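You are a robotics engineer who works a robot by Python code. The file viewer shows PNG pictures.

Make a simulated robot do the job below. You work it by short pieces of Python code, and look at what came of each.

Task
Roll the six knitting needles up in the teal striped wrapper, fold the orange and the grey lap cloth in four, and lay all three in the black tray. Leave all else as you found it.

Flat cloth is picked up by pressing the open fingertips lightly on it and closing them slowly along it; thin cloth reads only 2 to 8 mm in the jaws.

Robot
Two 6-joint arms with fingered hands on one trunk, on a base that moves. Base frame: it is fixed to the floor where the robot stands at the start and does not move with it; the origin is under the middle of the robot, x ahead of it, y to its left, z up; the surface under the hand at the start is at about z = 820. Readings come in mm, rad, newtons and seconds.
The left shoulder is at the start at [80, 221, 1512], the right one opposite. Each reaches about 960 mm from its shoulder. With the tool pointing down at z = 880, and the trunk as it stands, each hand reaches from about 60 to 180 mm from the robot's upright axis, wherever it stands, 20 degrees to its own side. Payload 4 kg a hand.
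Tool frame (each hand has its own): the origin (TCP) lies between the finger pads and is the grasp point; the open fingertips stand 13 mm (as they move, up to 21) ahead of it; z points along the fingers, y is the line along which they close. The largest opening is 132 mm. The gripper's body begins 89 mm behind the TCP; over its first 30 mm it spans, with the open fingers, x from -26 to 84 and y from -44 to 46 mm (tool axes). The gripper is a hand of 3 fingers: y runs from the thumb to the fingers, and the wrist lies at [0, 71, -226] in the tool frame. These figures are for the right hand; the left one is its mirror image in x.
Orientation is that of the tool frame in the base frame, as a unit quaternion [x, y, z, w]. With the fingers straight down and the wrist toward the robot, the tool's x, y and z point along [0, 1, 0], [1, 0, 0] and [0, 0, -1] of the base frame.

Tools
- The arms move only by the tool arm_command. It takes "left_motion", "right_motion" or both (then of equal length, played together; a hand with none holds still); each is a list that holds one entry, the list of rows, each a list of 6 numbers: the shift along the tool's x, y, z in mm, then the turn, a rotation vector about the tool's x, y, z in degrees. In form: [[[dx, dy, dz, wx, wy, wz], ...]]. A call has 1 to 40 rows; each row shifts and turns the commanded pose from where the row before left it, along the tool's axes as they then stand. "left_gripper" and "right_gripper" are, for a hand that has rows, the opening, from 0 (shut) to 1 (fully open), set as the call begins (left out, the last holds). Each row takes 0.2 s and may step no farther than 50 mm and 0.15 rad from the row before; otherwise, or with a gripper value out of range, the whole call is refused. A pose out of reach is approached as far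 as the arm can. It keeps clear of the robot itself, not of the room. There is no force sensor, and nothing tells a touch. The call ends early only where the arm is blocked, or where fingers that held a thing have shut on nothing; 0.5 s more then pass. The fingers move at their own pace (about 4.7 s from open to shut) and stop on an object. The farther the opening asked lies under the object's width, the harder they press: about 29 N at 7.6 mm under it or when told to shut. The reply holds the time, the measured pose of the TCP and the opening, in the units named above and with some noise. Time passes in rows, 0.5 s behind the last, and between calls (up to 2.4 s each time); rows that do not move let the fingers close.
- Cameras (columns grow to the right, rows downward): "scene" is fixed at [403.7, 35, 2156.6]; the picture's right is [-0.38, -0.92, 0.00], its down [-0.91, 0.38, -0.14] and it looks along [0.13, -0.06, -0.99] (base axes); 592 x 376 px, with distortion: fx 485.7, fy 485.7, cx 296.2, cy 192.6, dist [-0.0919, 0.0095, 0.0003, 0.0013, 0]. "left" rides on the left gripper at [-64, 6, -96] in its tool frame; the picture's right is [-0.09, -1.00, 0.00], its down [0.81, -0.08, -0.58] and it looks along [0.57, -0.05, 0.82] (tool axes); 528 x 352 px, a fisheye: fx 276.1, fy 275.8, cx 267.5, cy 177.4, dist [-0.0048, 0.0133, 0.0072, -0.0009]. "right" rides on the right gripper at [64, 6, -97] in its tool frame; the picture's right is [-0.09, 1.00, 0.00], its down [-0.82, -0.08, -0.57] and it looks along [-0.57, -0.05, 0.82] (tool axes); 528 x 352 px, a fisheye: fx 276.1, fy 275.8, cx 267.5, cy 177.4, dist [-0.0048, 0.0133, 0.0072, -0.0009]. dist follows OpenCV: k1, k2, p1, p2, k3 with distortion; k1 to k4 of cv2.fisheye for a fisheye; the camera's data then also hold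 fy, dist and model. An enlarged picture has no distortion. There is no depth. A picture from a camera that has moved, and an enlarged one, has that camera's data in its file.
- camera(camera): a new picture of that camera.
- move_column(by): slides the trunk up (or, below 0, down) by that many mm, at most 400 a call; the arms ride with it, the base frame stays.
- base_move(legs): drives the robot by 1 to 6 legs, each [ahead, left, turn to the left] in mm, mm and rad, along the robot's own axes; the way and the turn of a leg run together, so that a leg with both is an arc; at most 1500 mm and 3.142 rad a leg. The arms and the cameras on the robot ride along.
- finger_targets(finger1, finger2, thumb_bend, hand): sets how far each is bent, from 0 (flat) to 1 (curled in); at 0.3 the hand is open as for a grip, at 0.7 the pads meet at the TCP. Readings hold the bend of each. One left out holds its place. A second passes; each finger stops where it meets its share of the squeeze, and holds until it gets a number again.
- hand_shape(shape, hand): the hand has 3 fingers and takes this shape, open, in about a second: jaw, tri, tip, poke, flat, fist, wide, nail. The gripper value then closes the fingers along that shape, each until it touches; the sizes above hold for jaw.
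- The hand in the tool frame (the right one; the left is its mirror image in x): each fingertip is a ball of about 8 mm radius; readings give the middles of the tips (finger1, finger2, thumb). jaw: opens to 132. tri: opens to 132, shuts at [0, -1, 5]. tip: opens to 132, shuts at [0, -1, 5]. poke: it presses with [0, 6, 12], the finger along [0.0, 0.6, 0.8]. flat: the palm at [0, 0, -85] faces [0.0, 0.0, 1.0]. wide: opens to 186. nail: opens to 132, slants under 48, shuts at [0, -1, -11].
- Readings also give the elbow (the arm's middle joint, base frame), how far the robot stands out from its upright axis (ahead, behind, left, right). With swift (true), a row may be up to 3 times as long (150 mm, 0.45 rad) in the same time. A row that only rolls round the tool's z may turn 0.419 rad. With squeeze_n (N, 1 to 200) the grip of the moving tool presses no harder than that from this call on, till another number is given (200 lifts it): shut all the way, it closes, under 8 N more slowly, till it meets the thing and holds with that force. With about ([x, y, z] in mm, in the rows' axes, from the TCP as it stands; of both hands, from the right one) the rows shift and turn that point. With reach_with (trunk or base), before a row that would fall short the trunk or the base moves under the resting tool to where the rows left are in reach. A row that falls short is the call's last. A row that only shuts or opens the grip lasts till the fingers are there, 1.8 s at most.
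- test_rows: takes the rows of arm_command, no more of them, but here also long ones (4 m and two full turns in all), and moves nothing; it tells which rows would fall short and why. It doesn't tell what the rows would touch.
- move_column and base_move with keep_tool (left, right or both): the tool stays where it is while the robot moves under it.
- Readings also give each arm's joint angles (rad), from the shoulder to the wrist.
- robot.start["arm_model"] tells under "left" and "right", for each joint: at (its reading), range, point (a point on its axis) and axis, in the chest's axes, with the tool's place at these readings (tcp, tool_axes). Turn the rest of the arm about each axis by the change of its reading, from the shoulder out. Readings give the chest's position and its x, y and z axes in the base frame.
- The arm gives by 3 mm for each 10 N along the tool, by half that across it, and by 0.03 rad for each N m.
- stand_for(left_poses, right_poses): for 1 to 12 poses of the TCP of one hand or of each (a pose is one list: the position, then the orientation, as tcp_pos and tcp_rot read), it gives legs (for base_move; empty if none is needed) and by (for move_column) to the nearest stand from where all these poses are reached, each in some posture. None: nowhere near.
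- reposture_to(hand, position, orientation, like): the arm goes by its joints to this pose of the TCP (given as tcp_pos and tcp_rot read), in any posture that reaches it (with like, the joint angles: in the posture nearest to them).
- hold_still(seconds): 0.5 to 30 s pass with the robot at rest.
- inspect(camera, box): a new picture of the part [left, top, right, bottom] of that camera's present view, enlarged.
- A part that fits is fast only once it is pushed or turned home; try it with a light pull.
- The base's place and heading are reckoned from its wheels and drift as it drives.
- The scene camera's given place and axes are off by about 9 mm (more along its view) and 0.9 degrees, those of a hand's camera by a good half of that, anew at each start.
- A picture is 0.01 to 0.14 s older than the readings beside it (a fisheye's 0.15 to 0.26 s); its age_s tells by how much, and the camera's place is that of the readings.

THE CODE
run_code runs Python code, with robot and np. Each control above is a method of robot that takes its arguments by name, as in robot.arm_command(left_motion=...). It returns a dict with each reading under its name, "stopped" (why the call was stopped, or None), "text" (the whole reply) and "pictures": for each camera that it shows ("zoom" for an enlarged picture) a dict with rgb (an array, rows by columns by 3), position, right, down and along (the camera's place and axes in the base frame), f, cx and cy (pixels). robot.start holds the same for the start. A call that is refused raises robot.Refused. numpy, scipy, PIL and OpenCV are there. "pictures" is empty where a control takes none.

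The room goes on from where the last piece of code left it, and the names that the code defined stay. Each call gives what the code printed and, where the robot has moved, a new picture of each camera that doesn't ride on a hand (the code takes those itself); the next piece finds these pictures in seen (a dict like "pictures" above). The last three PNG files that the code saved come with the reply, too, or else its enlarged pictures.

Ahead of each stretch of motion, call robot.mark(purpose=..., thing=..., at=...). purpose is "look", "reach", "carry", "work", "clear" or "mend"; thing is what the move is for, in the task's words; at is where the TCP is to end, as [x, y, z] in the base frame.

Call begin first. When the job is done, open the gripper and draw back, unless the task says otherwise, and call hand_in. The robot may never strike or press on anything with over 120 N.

Request:
begin()

```text
The code runs in /workdir/runs/start0.
time_s: 0.0
left_tcp_pos: [634.1, 315.1, 944.4]
left_tcp_rot: [0.707, 0.707, -0.001, -0.002]
left_grip_width: 132.0
left_shape: jaw
left_bend: [0.3, 0.3, 0.3]
left_fingertips: [[-11.9, 74.6, 5.0], [12.2, 73.9, 4.9], [-0.1, -74.2, 3.5]]
left_joint angles: [0.148, 0.836, 0.0, 0.501, -0.108, -2.026, -0.161]
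left_elbow: [380.0, 266.0, 1289.0]
right_tcp_pos: [639.5, -165.1, 944.5]
right_tcp_rot: [0.707, 0.707, -0.001, 0.0]
right_grip_width: 132.0
right_shape: jaw
right_bend: [0.3, 0.3, 0.3]
right_fingertips: [[11.5, 74.3, 4.6], [-12.7, 73.7, 5.0], [0.0, -74.9, 4.6]]
right_joint angles: [-0.089, 0.841, 0.0, 0.49, 0.063, -2.026, 0.096]
right_elbow: [384.0, -194.0, 1290.0]
trunk travel left (down, up): [-764.0, 76.0]
robot x, y, heading: [-0.6, -5.8, 0.004]
stands out: [770.0, 290.0, 360.0, 300.0]
chest position: [5.9, 0.6, 1511.6]
chest axes: [[1.0, 0.0, -0.0039], [0.0, 1.0, -0.0004], [0.0039, 0.0004, 1.0]]
at 0 s; pictures: scene
```

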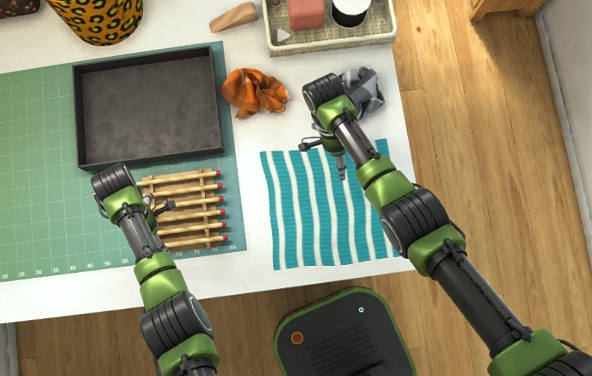

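```python
from PIL import Image
import cv2
print(robot.start.keys())
print(robot.start['arm_model'])
def save(p,name,s=1):
    im=Image.fromarray(np.array(p['rgb']).astype(np.uint8))
    if s!=1: im=im.resize((int(im.width*s),int(im.height*s)),Image.LANCZOS)
    im.save(name)
r=robot.camera(camera='scene'); p=r['pictures']['scene']; print({k:v for k,v in p.items() if k!='rgb'})
S0=p
save(p,'s.png',2.5)
L0=robot.camera(camera='left')['pictures']['left']; save(L0,'l.png',2)
R0=robot.camera(camera='right')['pictures']['right']; save(R0,'r.png',2)
print({k:v for k,v in L0.items() if k!='rgb'})
```

```text
dict_keys(['stopped', 'text', 'time_s', 'left_tcp_pos', 'left_tcp_rot', 'left_grip_width', 'left_shape', 'left_bend', 'left_fingertips', 'left_joint angles', 'left_elbow', 'right_tcp_pos', 'right_tcp_rot', 'right_grip_width', 'right_shape', 'right_bend', 'right_fingertips', 'right_joint angles', 'right_elbow', 'trunk travel left (down, up)', 'robot x, y, heading', 'stands out', 'chest position', 'chest axes', 'pictures', 'arm_model'])
{'left': {'at': [0.14905, 0.83671, 0.0, 0.50108, -0.10838, -2.02685, -0.16022], 'range': [[-1.8675, 1.8675], [-1.15192, 2.16421], [0.0, 0.0], [0.03491, 2.56563], [-2.86234, 2.86234], [-2.00713, 2.00713], [-3.00197, 3.00197]], 'point': [[73.7, 220.1, 104.1], [74.1, 220.2, 0.5], [157.0, 232.6, -74.5], [375.4, 265.4, -221.3], [472.3, 280.0, -283.1], [696.3, 313.6, -336.0], [651.5, 313.7, -389.8]], 'axis': [[-0.0039, -0.0004, 1.0], [0.1486, -0.9889, 0.0002], [0.0, 0.0, 0.0], [0.1486, -0.9889, 0.0002], [-0.9631, -0.1446, 0.2271], [0.1234, -0.9868, -0.1051], [0.639, -0.002, 0.7692]], 'slides': [False, False, False, False, False, False, False], 'tcp': [626.7, 314.3, -561.9], 'tool_axes': [[-0.0007, 1.0, 0.0032], [1.0, 0.0007, 0.0049], [0.0049, 0.0032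, -1.0]]}, 'right': {'at': [-0.08831, 0.84212, 0.0, 0.49079, 0.06248, -2.0258, 0.09564], 'range': [[-1.8675, 1.8675], [-1.15192, 2.16421], [0.0, 0.0], [0.03491, 2.56563], [-2.86234, 2.86234], [-2.00713, 2.00713], [-3.00197, 3.00197]], 'point': [[73.7, -221.5, 103.9], [74.1, -221.5, 0.3], [158.0, -214.0, -74.2], [378.8, -194.5, -219.9], [476.1, -185.9, -282.2], [701.4, -165.9, -336.1], [656.8, -165.9, -390.0]], 'axis': [[0.0039, 0.0004, -1.0], [0.0882, -0.9961, -0.0001], [0.0, 0.0, 0.0], [0.0882, -0.9961, -0.0001], [0.9689, 0.0858, -0.2319], [0.0736, -0.9954, -0.0608], [-0.6379, -0.0002, -0.7701]], 'slides': [False, False, False, False, False, False, False], 'tcp': [632.1, -165.9, -562.2], 'tool_axes': [[-0.0001, 1.0, -0.0002], [1.0, 0.0001, 0.0063], [0.0063, -0.0002, -1.0]]}}
{'position': array([ 403.7,   35. , 2156.6]), 'right': array([-0.3848, -0.923 ,  0.    ]), 'down': array([-0.9133,  0.3807, -0.1448]), 'along': array([ 0.1336, -0.0557, -0.9895]), 'f': 485.7, 'cx': 296.2, 'cy': 192.6, 'fy': 485.7, 'dist': array([-0.0919,  0.0095,  0.0003,  0.0013,  0.    ]), 'model': 'radial', 'age_s': 0.092}
{'position': array([ 639.4,  251. , 1040.4]), 'right': array([-0.9956, -0.0937,  0.0023]), 'down': array([-0.0753,  0.8133,  0.577 ]), 'along': array([-0.056 ,  0.5742, -0.8167]), 'f': 276.1, 'cx': 267.5, 'cy': 177.4, 'fy': 275.8, 'dist': array([-0.0048,  0.0133,  0.0072, -0.0009]), 'model': 'fisheye', 'age_s': 0.204}
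at 0 s; pictures: s.png, l.png, r.png
```

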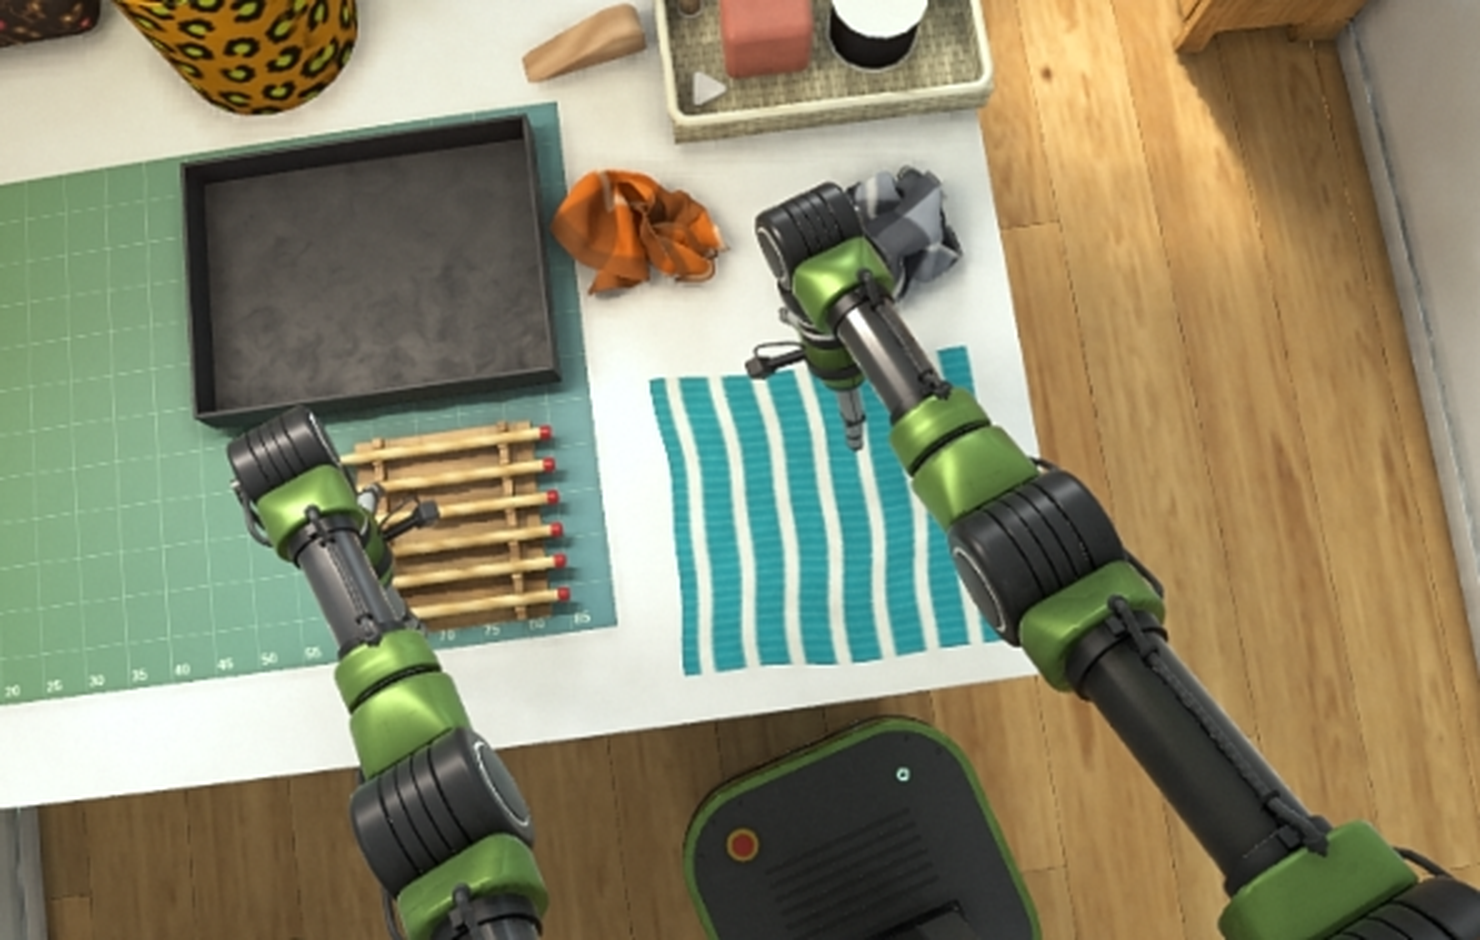

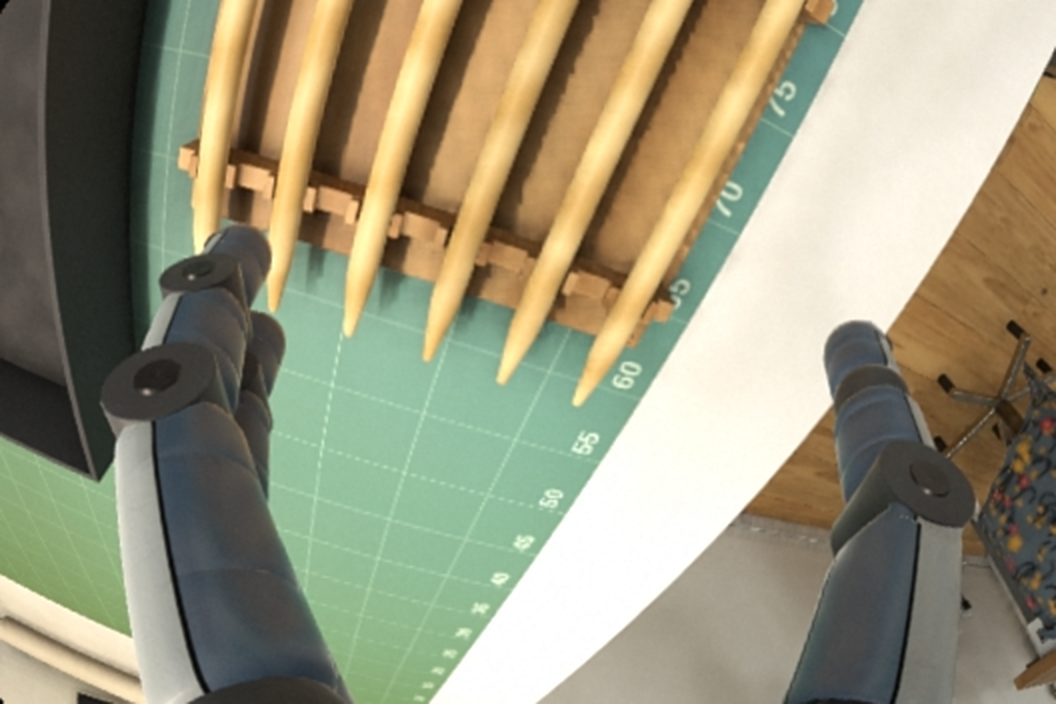

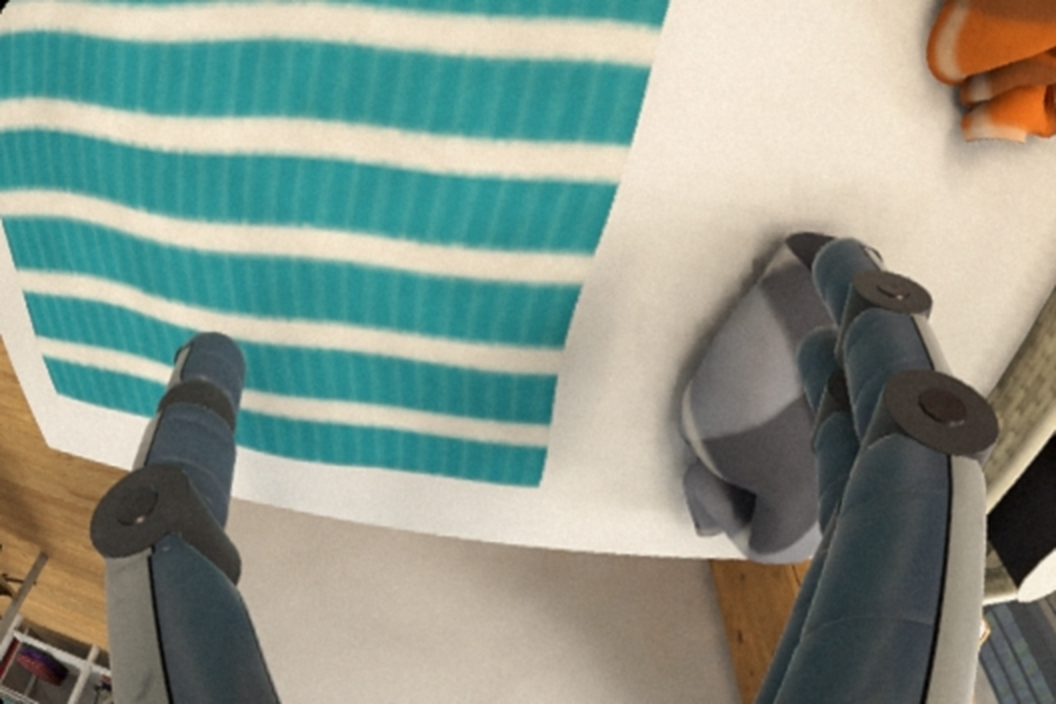

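```python
from scipy.spatial.transform import Rotation as Rot
def ray(p,u,v):
    u=np.atleast_1d(np.array(u,float)); v=np.atleast_1d(np.array(v,float))
    K=np.array([[p['f'],0,p['cx']],[0,p.get('fy',p['f']),p['cy']],[0,0,1.]])
    pts=np.stack([u,v],-1).reshape(-1,1,2)
    m=p.get('model',None)
    if m=='fisheye': n=cv2.fisheye.undistortPoints(pts,K,np.array(p['dist'],float).reshape(4,1)).reshape(-1,2)
    elif m=='radial': n=cv2.undistortPoints(pts,K,np.array(p['dist'],float)).reshape(-1,2)
    else: n=np.stack([(u-p['cx'])/p['f'],(v-p['cy'])/p.get('fy',p['f'])],-1)
    d=n[:,:1]*np.array(p['right'])+n[:,1:]*np.array(p['down'])+np.array(p['along'])
    return d/np.linalg.norm(d,axis=1,keepdims=True)
def bp(p,u,v,z=820):
    d=ray(p,u,v); o=np.array(p['position'])
    t=(z-o[2])/d[:,2]
    return np.squeeze(o+d*t[:,None])
def proj(p,X):
    X=np.atleast_2d(np.array(X,float))-np.array(p['position'])
    c=np.stack([X@np.array(p['right']),X@np.array(p['down']),X@np.array(p['along'])],-1)
    m=p.get('model',None); fy=p.get('fy',p['f'])
    if m=='fisheye':
        r=np.hypot(c[:,0],c[:,1]); th=np.arctan2(r,c[:,2]); k=p['dist']
        td=th*(1+k[0]*th**2+k[1]*th**4+k[2]*th**6+k[3]*th**8)
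        s=td/np.maximum(r,1e-9); x=c[:,0]*s; y=c[:,1]*s
    else:
        x=c[:,0]/c[:,2]; y=c[:,1]/c[:,2]
        if m=='radial':
            k1,k2,p1,p2,k3=p['dist']; r2=x*x+y*y; g=1+k1*r2+k2*r2*r2+k3*r2**3
            x,y=x*g+2*p1*x*y+p2*(r2+2*x*x), y*g+p1*(r2+2*y*y)+2*p2*x*y
    return np.stack([p['f']*x+p['cx'],fy*y+p['cy']],-1)
def ortho(p,x0,x1,y0,y1,z=820,s=2,grid=50,name=None):
    # top view: up = +x, left = +y
    xs=np.arange(x1,x0,-1/s); ys=np.arange(y1,y0,-1/s)
    X,Y=np.meshgrid(xs,ys,indexing='ij')
    uv=proj(p,np.stack([X.ravel(),Y.ravel(),np.full(X.size,z)],-1)).astype(np.float32)
    im=cv2.remap(np.array(p['rgb']).astype(np.uint8),uv[:,0].reshape(X.shape),uv[:,1].reshape(X.shape),cv2.INTER_CUBIC)
    im=np.ascontiguousarray(im)
    if grid:
        ov=im.copy()
        for gx in np.arange(np.ceil(x0/grid)*grid,x1,grid):
            r_=int((x1-gx)*s); cv2.line(ov,(0,r_),(im.shape[1],r_),(255,0,255),1)
        for gy in np.arange(np.ceil(y0/grid)*grid,y1,grid):
            c_=int((y1-gy)*s); cv2.line(ov,(c_,0),(c_,im.shape[0]),(255,0,255),1)
        im=cv2.addWeighted(ov,0.35,im,0.65,0)
        for gx in np.arange(np.ceil(x0/grid)*grid,x1,grid):
            cv2.putText(im,str(int(gx)),(2,int((x1-gx)*s)-2),0,0.45,(255,0,0),1)
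        for gy in np.arange(np.ceil(y0/grid)*grid,y1,grid):
            cv2.putText(im,str(int(gy)),(int((y1-gy)*s)+2,12),0,0.45,(255,0,0),1)
    if name: Image.fromarray(im).save(name)
    return im
def zoom(cam,box):
    return robot.inspect(camera=cam,box=list(box))['pictures']['zoom']
ortho(S0,150,1200,-500,900,s=1,name='o.png')
Z1=zoom('scene',[210,50,400,130]); print(Z1['rgb'].shape,{k:v for k,v in Z1.items() if k!='rgb'}); save(Z1,'z1.png',2)
Z2=zoom('scene',[120,150,250,265]); save(Z2,'z2.png',2)
```

```text
(380, 592, 3) {'position': array([ 403.7,   35. , 2156.6]), 'right': array([-0.3848, -0.923 ,  0.    ]), 'down': array([-0.9133,  0.3807, -0.1448]), 'along': array([ 0.1336, -0.0557, -0.9895]), 'f': 1495.4, 'cx': 268.8, 'cy': 508.5, 'age_s': 0.092}
at 0 s; pictures: o.png, z1.png, z2.png
```

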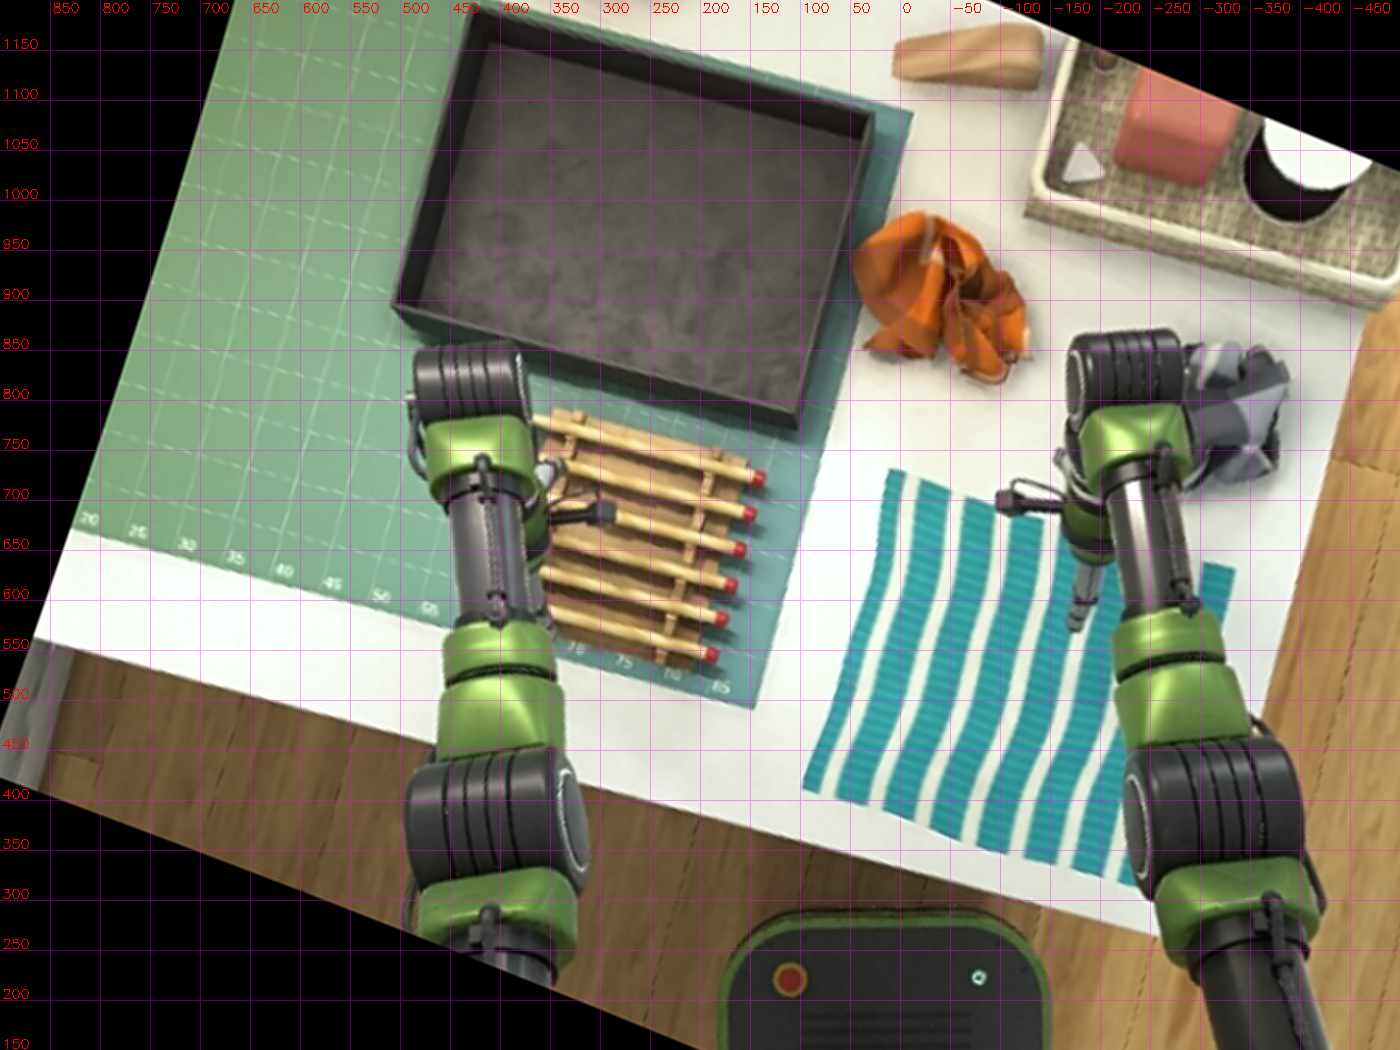

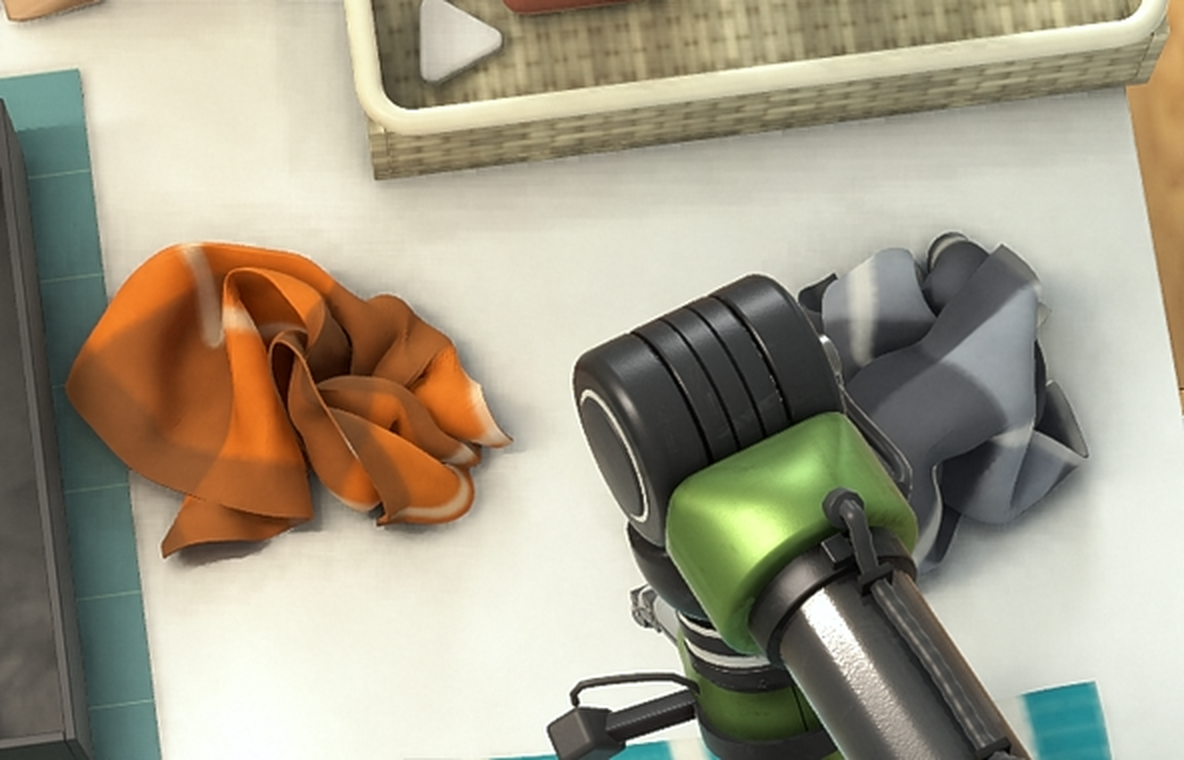

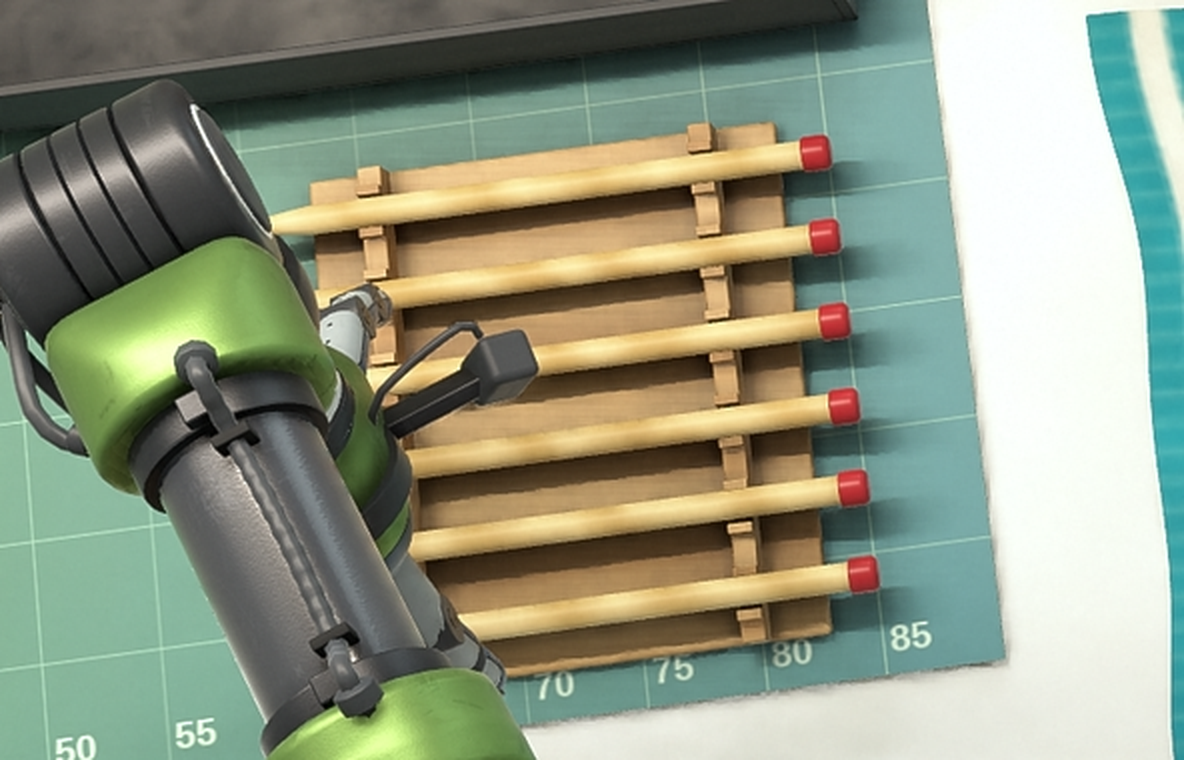

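```python
AM=robot.start['arm_model']
IDX=[0,1,3,4,5,6]
def fk(h,q,full=False):
    m=AM[h]; R=np.eye(3); t=np.zeros(3); pts=[]; axs=[]
    for i in range(7):
        a=np.array(m['axis'][i]); p=np.array(m['point'][i])
        pts.append(R@p+t); axs.append(R@a)
        if i==2: continue
        Ri=Rot.from_rotvec(a/np.linalg.norm(a)*(q[i]-m['at'][i])).as_matrix()
        t=t+R@(p-Ri@p); R=R@Ri
    P=R@np.array(m['tcp'])+t; Rt=R@np.array(m['tool_axes']).T
    return (P,Rt,np.array(pts),np.array(axs)) if full else (P,Rt)
def ik(h,P,Rt,q0,it=60):
    q=np.array(q0,float); rg=np.array(AM[h]['range'])
    for k in range(it):
        p,R,pts,axs=fk(h,q,True)
        e=np.r_[P-p,200*Rot.from_matrix(Rt@R.T).as_rotvec()]
        if np.linalg.norm(e)<0.2: break
        J=np.array([np.r_[np.cross(axs[i],p-pts[i]),200*axs[i]] for i in IDX]).T
        dq=J.T@np.linalg.solve(J@J.T+15*np.eye(6),e)
        dq*=min(1,0.4/np.abs(dq).max())
        q[IDX]+=dq; q=np.clip(q,rg[:,0],rg[:,1])
    return q,np.linalg.norm(e)
# table edge direction
e1=bp(S0,0,322.5); e2=bp(S0,410,270.5); print(e1,e2,np.degrees(np.arctan2(e1[0]-e2[0],e1[1]-e2[1])))
# needle heads in zoom (2x saved)
heads=np.array([[815,152],[824,236],[833,321],[843,405],[853,488],[863,574]])/2
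for z in (835,845,855): print(z,np.round(bp(Z2,heads[:,0],heads[:,1],z),1).tolist())
tipsL=np.array([[274,312],[348,337],[427,361],[501,384],[577,406]])/2
for z in (835,845,855): print(z,np.round(bp(L0,tipsL[:,0],tipsL[:,1],z),1).tolist())
print('tip1',[np.round(bp(Z2,271/2,226/2,z),1) for z in (835,845,855)])
ortho(L0,450,850,130,530,z=820,s=2.5,name='o1.png')
ortho(S0,450,850,130,530,z=820,s=2.5,name='o2.png')
ortho(R0,300,900,-500,50,z=820,s=1.7,name='o3.png')
```

```text
[564.5601761  865.61728001 820.        ] [ 265.69483419 -244.57572607  820.        ] 15.066910983427139
835 [[716.7, 139.5, 835.0], [681.5, 149.1, 835.0], [646.2, 158.8, 835.0], [611.4, 167.9, 835.0], [577.3, 176.7, 835.0], [542.2, 186.0, 835.0]]
845 [[714.3, 138.7, 845.0], [679.4, 148.2, 845.0], [644.4, 157.8, 845.0], [609.8, 166.8, 845.0], [575.9, 175.6, 845.0], [541.2, 184.8, 845.0]]
855 [[711.9, 137.9, 855.0], [677.3, 147.3, 855.0], [642.5, 156.9, 855.0], [608.2, 165.8, 855.0], [574.6, 174.6, 855.0], [540.1, 183.7, 855.0]]
835 [[748.6, 382.3, 835.0], [712.4, 393.3, 835.0], [675.0, 403.6, 835.0], [639.8, 413.8, 835.0], [601.9, 424.1, 835.0]]
845 [[743.3, 375.9, 845.0], [708.9, 386.4, 845.0], [673.3, 396.1, 845.0], [639.8, 405.9, 845.0], [603.8, 415.7, 845.0]]
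855 [[738.0, 369.5, 855.0], [705.3, 379.5, 855.0], [671.5, 388.7, 855.0], [639.7, 397.9, 855.0], [605.6, 407.3, 855.0]]
tip1 [array([775.6, 363.8, 835. ]), array([772.8, 361.3, 845. ]), array([770. , 358.8, 855. ])]
at 0 s; pictures: o1.png, o2.png, o3.png
```

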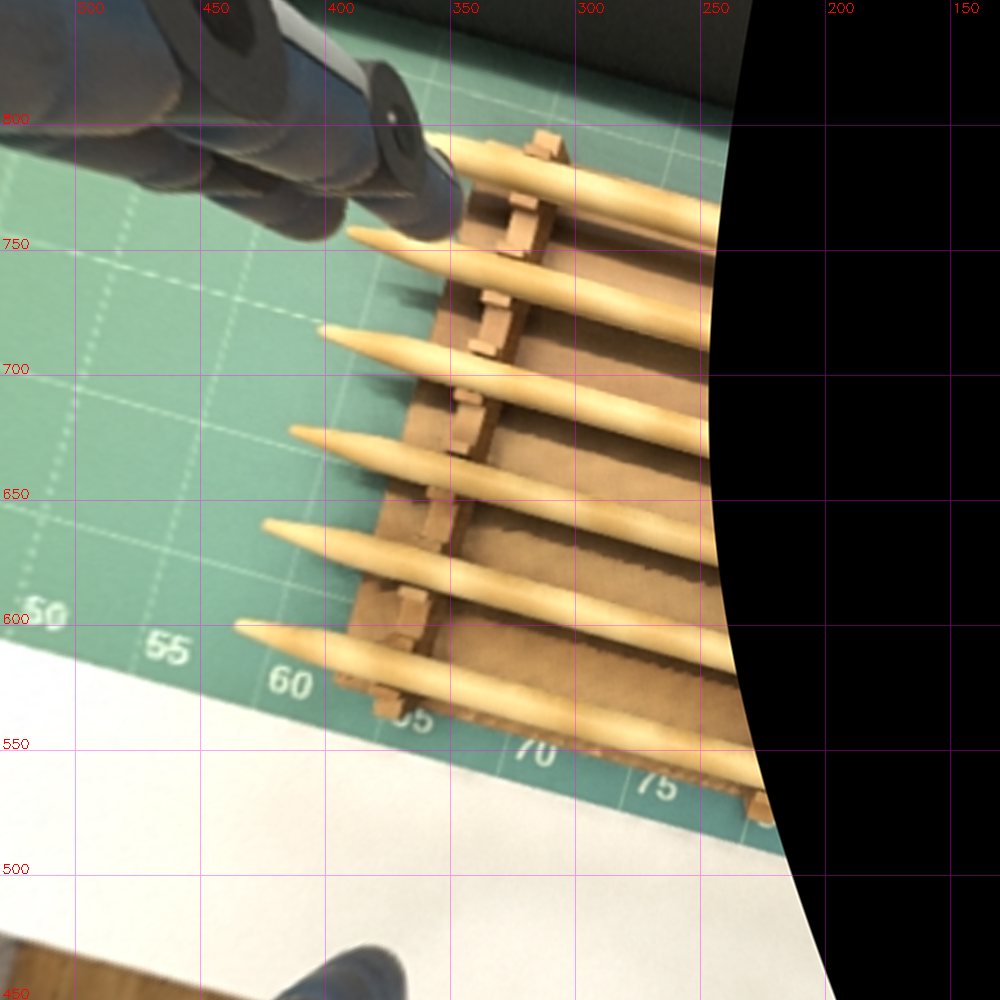

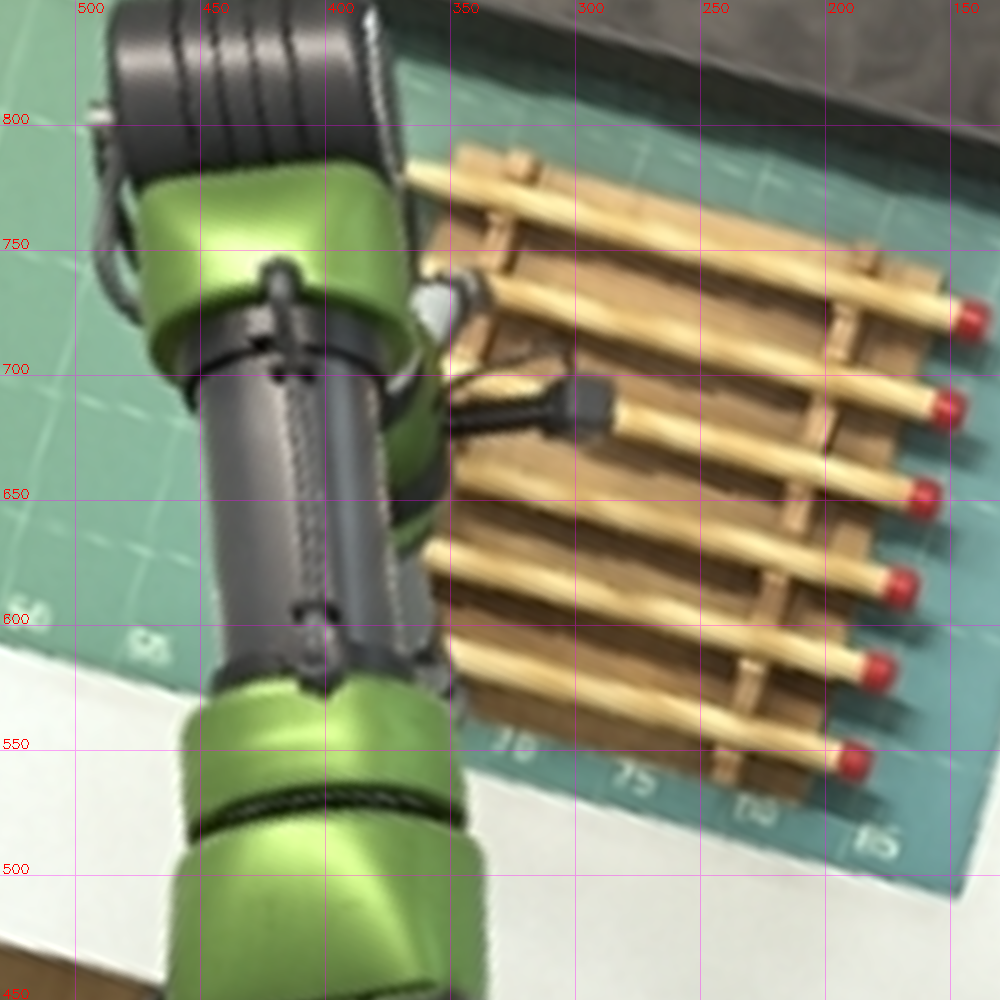

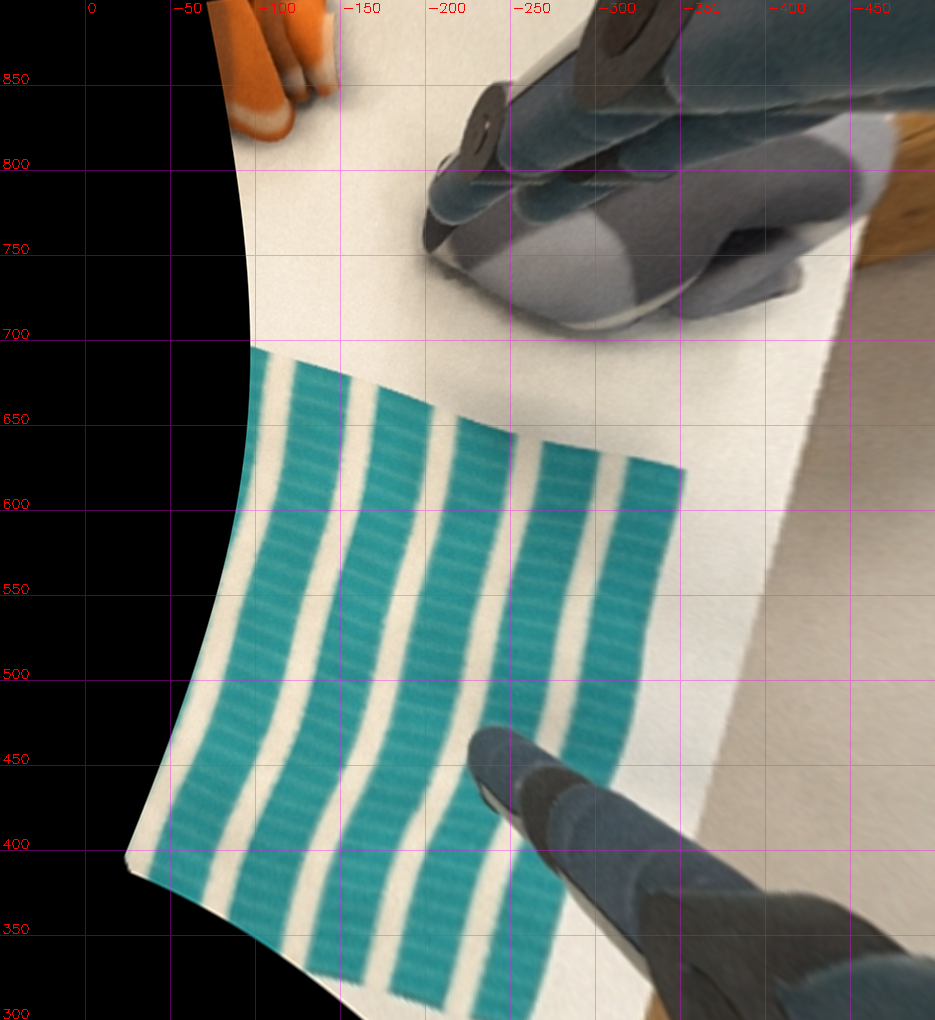

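```python
def hires(cam='scene',boxes=None):
    return [zoom(cam,b) for b in boxes]
ZA=zoom('scene',[0,170,130,290]); save(ZA,'za.png',2)
ZB=zoom('scene',[0,40,130,160]); save(ZB,'zb.png',2)
ZL=zoom('left',[120,60,380,300]); save(ZL,'zl.png',2)
print(ZA['rgb'].shape,ZL['rgb'].shape,{k:v for k,v in ZL.items() if k!='rgb'})
```

```text
(380, 592, 3) (528, 528, 3) {'position': array([ 639.4,  251. , 1040.4]), 'right': array([-0.9956, -0.0937,  0.0023]), 'down': array([-0.0753,  0.8133,  0.577 ]), 'along': array([-0.056 ,  0.5742, -0.8167]), 'f': 477.9, 'cx': 305.5, 'cy': 257.6, 'age_s': 0.204}
at 0 s; pictures: za.png, zb.png, zl.png
```

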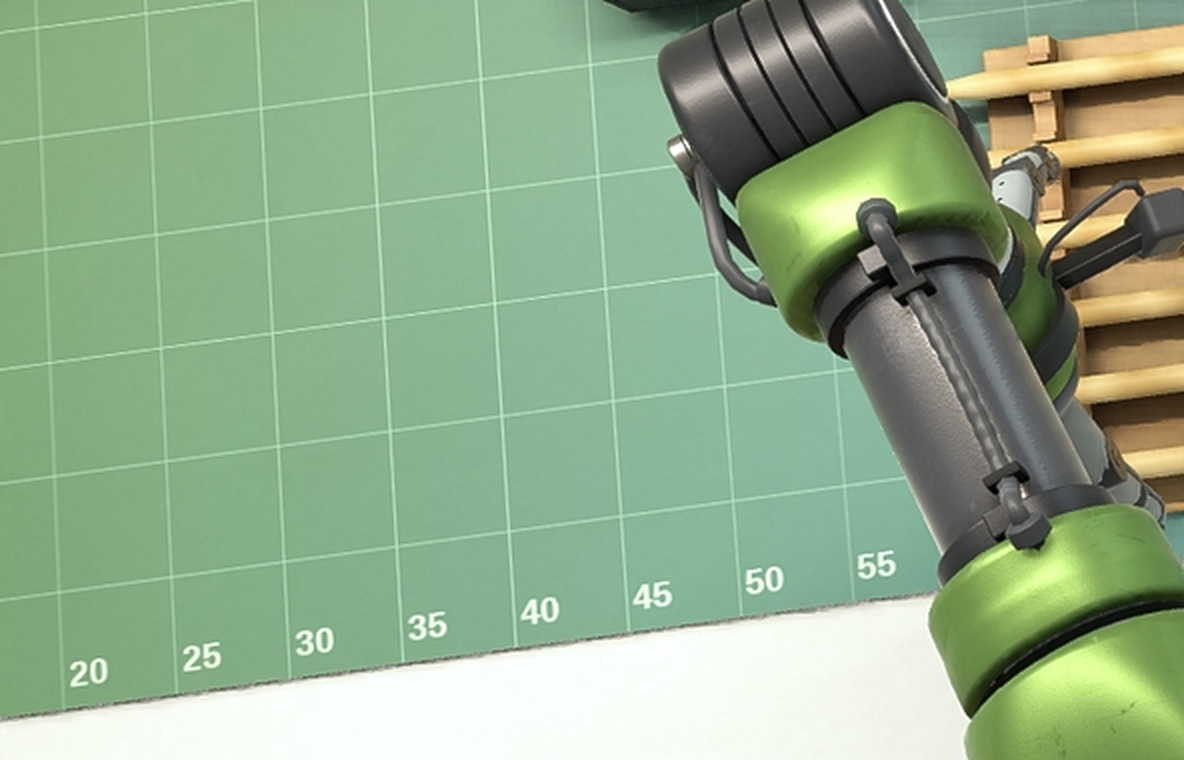

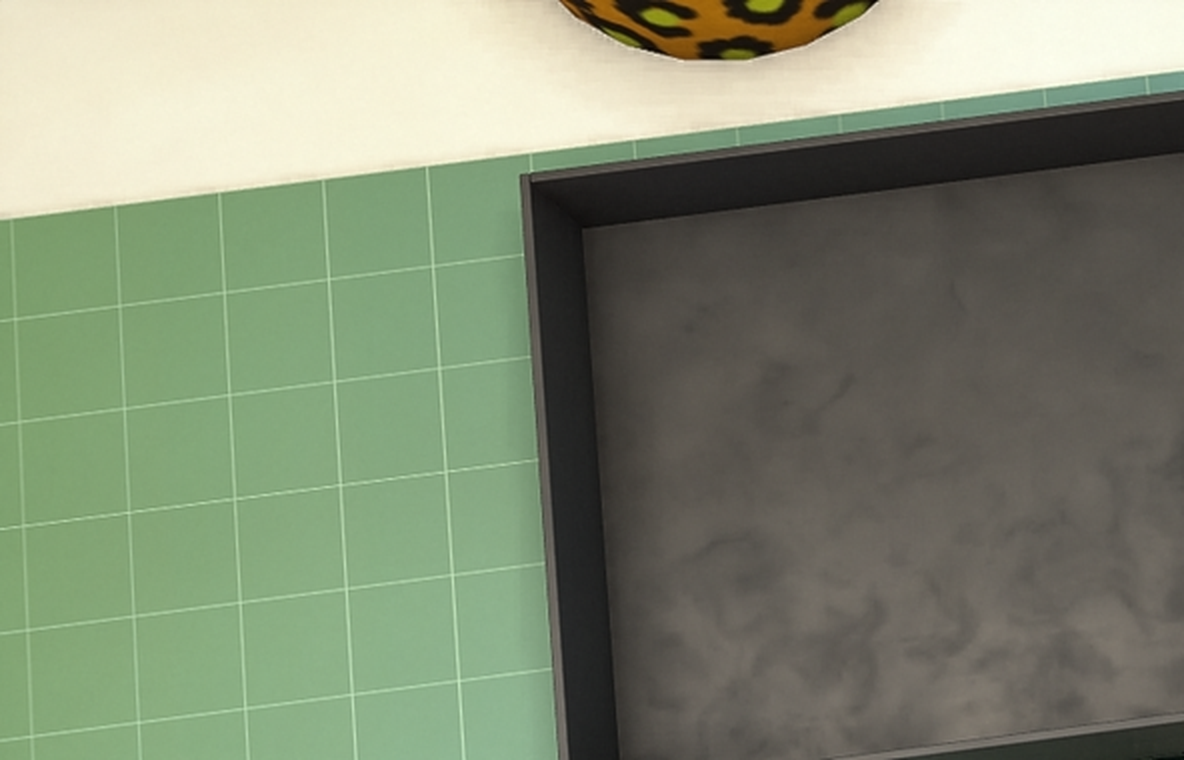

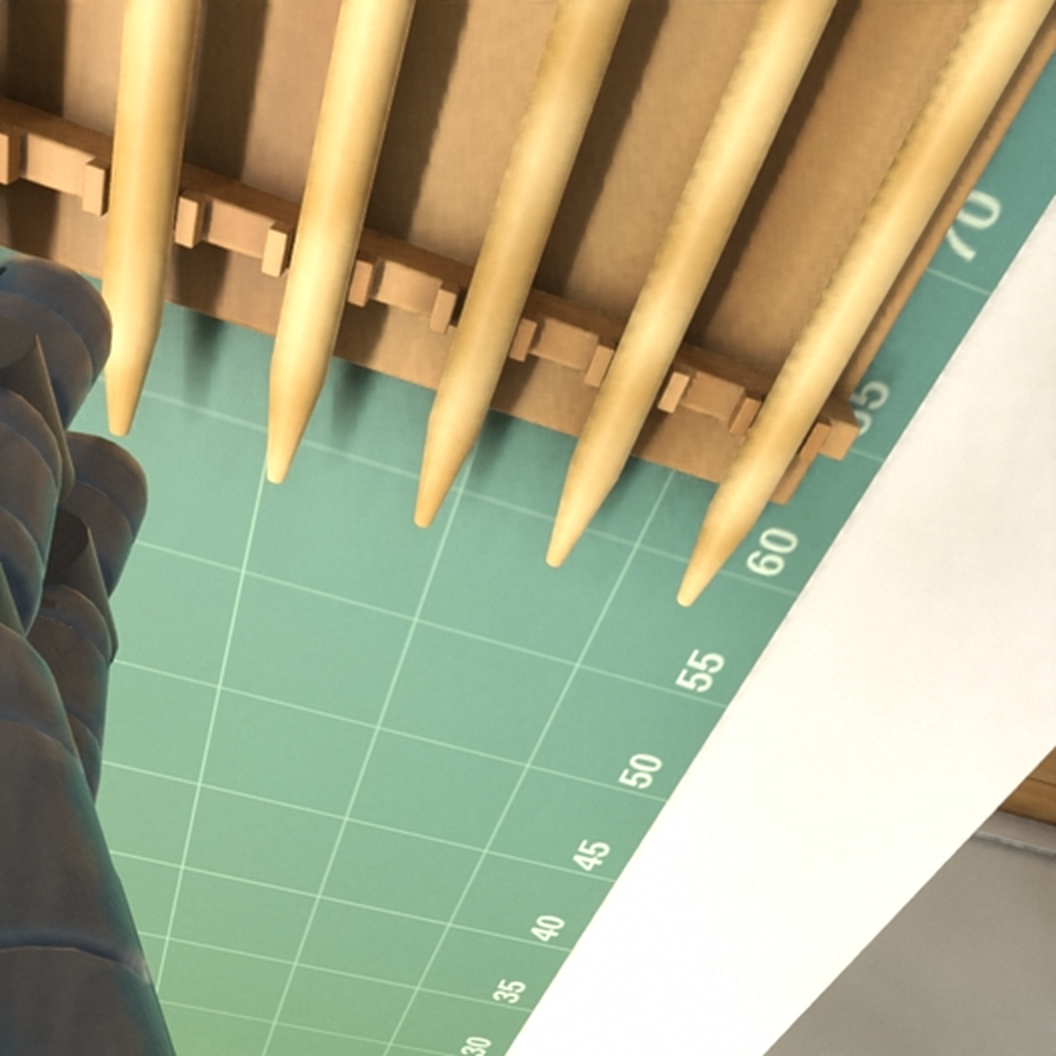

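```python
from scipy.optimize import least_squares
from scipy import ndimage as ndi
def gridpts(p,seed,rng_a,rng_b):
    # seed: list (a,b,u,v) in a pinhole picture; homography + ridge refinement
    s=np.array(seed,float); H,_=cv2.findHomography(s[:,:2],s[:,2:])
    g=np.array(p['rgb']).astype(np.float32); out=[]
    for rep in range(2):
        out=[]
        for a in rng_a:
            for b in rng_b:
                t=np.arange(-14,14.01,0.25); A,B=np.meshgrid(a+t,b+t)
                uv=cv2.perspectiveTransform(np.stack([A,B],-1).reshape(-1,1,2),H).reshape(len(t),len(t),2).astype(np.float32)
                if uv.min()<0 or uv[...,0].max()>g.shape[1]-1 or uv[...,1].max()>g.shape[0]-1: continue
                pt=cv2.remap(g,uv[...,0],uv[...,1],cv2.INTER_CUBIC)
                if (pt[...,1]-pt[...,0]).min()<12 or pt[...,1].min()<100: continue
                y=pt.sum(-1); res=[]
                for ax in (0,1):
                    pr=y.mean(ax); pr=pr-ndi.median_filter(pr,41,mode='nearest'); k=np.argmax(pr)
                    if abs(t[k])>4 or pr[k]<12: break
                    w=np.clip(pr[k-10:k+11]-0.3*pr[k],0,None); res.append((w*t[k-10:k+11]).sum()/w.sum())
                if len(res)<2: continue
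                q=cv2.perspectiveTransform(np.array([[[a+res[0],b+res[1]]]]),H)[0,0]
                out.append((a,b,q[0],q[1]))
        o=np.array(out)
        if len(o)>=6: H,_=cv2.findHomography(o[:,:2],o[:,2:])
    return o
h2=lambda L:[(a,b,(u-0.5)/2,(v-0.5)/2) for a,b,u,v in L]
GA=gridpts(ZA,h2([(200,50,60,592),(550,50,849,486),(200,100,55,476),(500,100,726,387),(200,250,41,137),(400,250,481,79)]),range(200,600,50),range(50,350,50))
GL=gridpts(ZL,h2([(600,50,638,546),(550,50,579,667),(550,100,415,620),(550,150,242,571),(500,50,529,766),(500,150,220,688),(400,50,450,923),(400,150,183,867)]),range(300,650,50),range(50,200,50))
print(len(GA),len(GL))
# far part of mat: predict with scene pose
W=bp(ZA,GA[:,2],GA[:,3]); M=cv2.estimateAffinePartial2D(GA[:,:2].astype(np.float32)*[1,1],W[:,:2].astype(np.float32),method=cv2.LMEDS)[0]; print(M,np.hypot(*M[0,:2]))
def seedfrom(p,pts):
    w=np.array([[*(M@[a,b,1]),820] for a,b in pts]); uv=proj(p,w); return [(a,b,*x) for (a,b),x in zip(pts,uv)]
GB=gridpts(ZB,seedfrom(ZB,[(200,400),(400,400),(200,550),(400,550),(300,500)]),range(200,450,50),range(350,600,50))
G2=gridpts(Z2,seedfrom(Z2,[(600,50),(850,50),(850,250),(600,250),(700,150)]),range(500,900,50),range(50,300,50))
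print(len(GB),G2)
ZR1=zoom('right',[60,130,160,230]);ZR2=zoom('right',[380,90,480,210]);ZL1=zoom('left',[70,90,180,210]);ZL2=zoom('left',[380,130,480,230])
def tipsw(r,h):
    R=Rot.from_quat(r[h+'_tcp_rot']).as_matrix(); return np.array(r[h+'_tcp_pos'])+np.array(r[h+'_fingertips'])@R.T
def drawtips(p,T,s=1):
    im=cv2.resize(np.array(p['rgb']).astype(np.uint8),None,fx=s,fy=s,interpolation=cv2.INTER_CUBIC)
    for t in T:
        d=t-p['position']; n=np.linalg.norm(d); d/=n; e1=np.cross(d,[0.3,0.5,0.1]); e1/=np.linalg.norm(e1); e2=np.cross(d,e1)
        c=proj(p,[t+8*(np.cos(a)*e1+np.sin(a)*e2) for a in np.linspace(0,6.283,24)])*s+(s-1)/2
        for x in c: cv2.circle(im,(int(round(x[0])),int(round(x[1]))),1,(255,0,0),-1)
    return im
def cat(ims,name,cols=2):
    h=max(i.shape[0] for i in ims); w=max(i.shape[1] for i in ims); rows=(len(ims)+cols-1)//cols
    o=np.zeros((h*rows,w*cols,3),np.uint8)
    for k,i in enumerate(ims): o[(k//cols)*h:(k//cols)*h+i.shape[0],(k%cols)*w:(k%cols)*w+i.shape[1]]=i
    Image.fromarray(o).save(name)
st=robot.start
cat([drawtips(ZL1,tipsw(st,'left')),drawtips(ZL2,tipsw(st,'left')),drawtips(ZR1,tipsw(st,'right')),drawtips(ZR2,tipsw(st,'right'))],'t.png')
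```

```text
33 15
[[-2.65643692e-01  9.82188829e-01  7.26098974e+02]
 [-9.82188829e-01 -2.65643692e-01  1.02264558e+03]] 1.0174779930309146
3 [[500.          50.          20.51113652 331.99698659]
 [550.          50.          80.23071555 323.90783861]]
at 0 s; pictures: t.png
```

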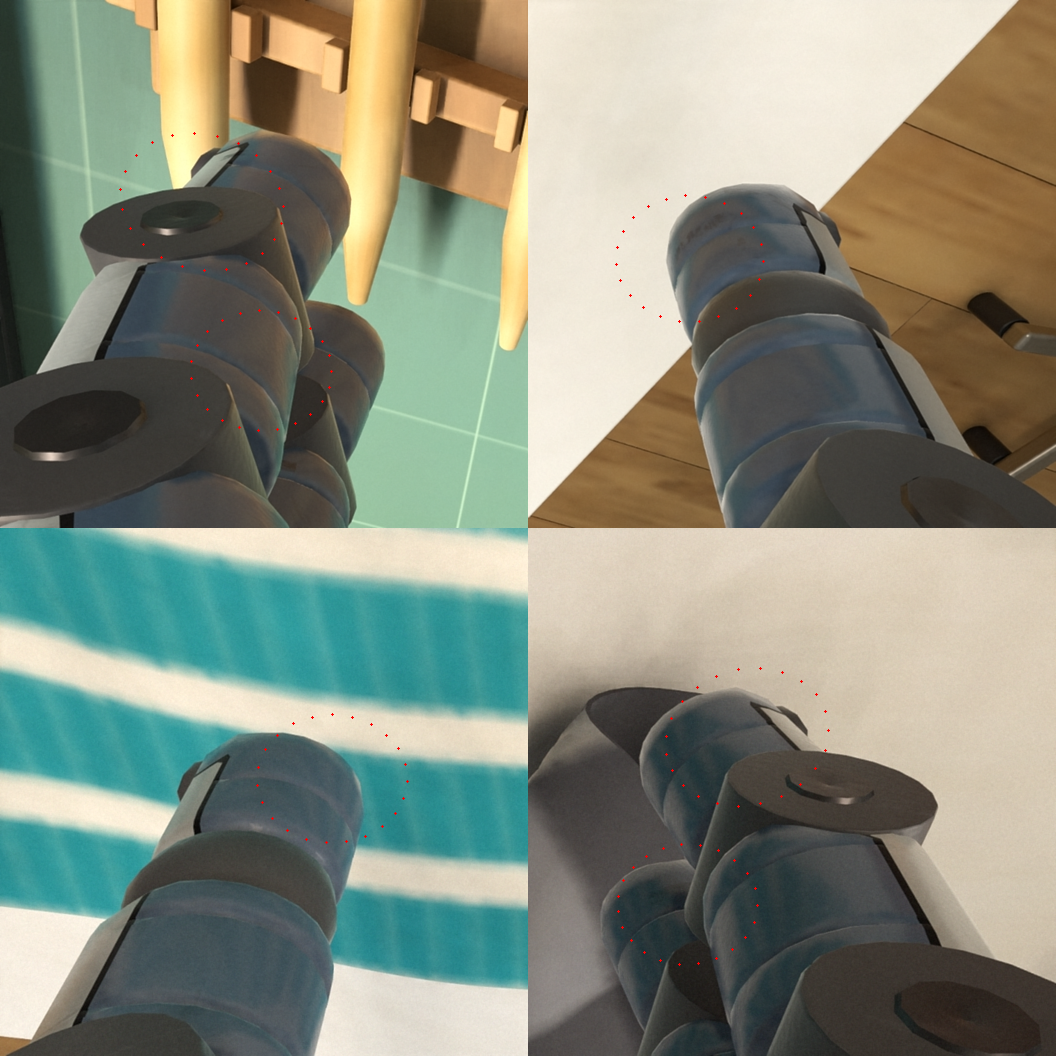

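```python
GB=gridpts(ZB,h2([(400,550,433,266),(250,550,120,306),(400,350,458,681),(250,350,138,723),(300,550,225,292)]),range(200,450,50),range(350,600,50))
G2=np.array(h2([(850,50,874,553),(850,250,820,74),(800,250,703,90),(750,250,586,106),(700,250,470,121),(500,50,41.5,664.5),(550,50,161,648.3)]))
ZC=zoom('scene',[180,30,310,130]); ZD=zoom('scene',[330,120,440,290]); ZE=zoom('scene',[230,140,330,280])
save(ZD,'zd.png',2)
ZR3=zoom('right',[200,170,340,290]); save(ZR3,'zr3.png',1.5)
ZR4=zoom('right',[0,130,100,240]); save(ZR4,'zr4.png',1.5)
print(len(GB))
```

```text
20
at 0 s; pictures: zd.png, zr3.png, zr4.png
```

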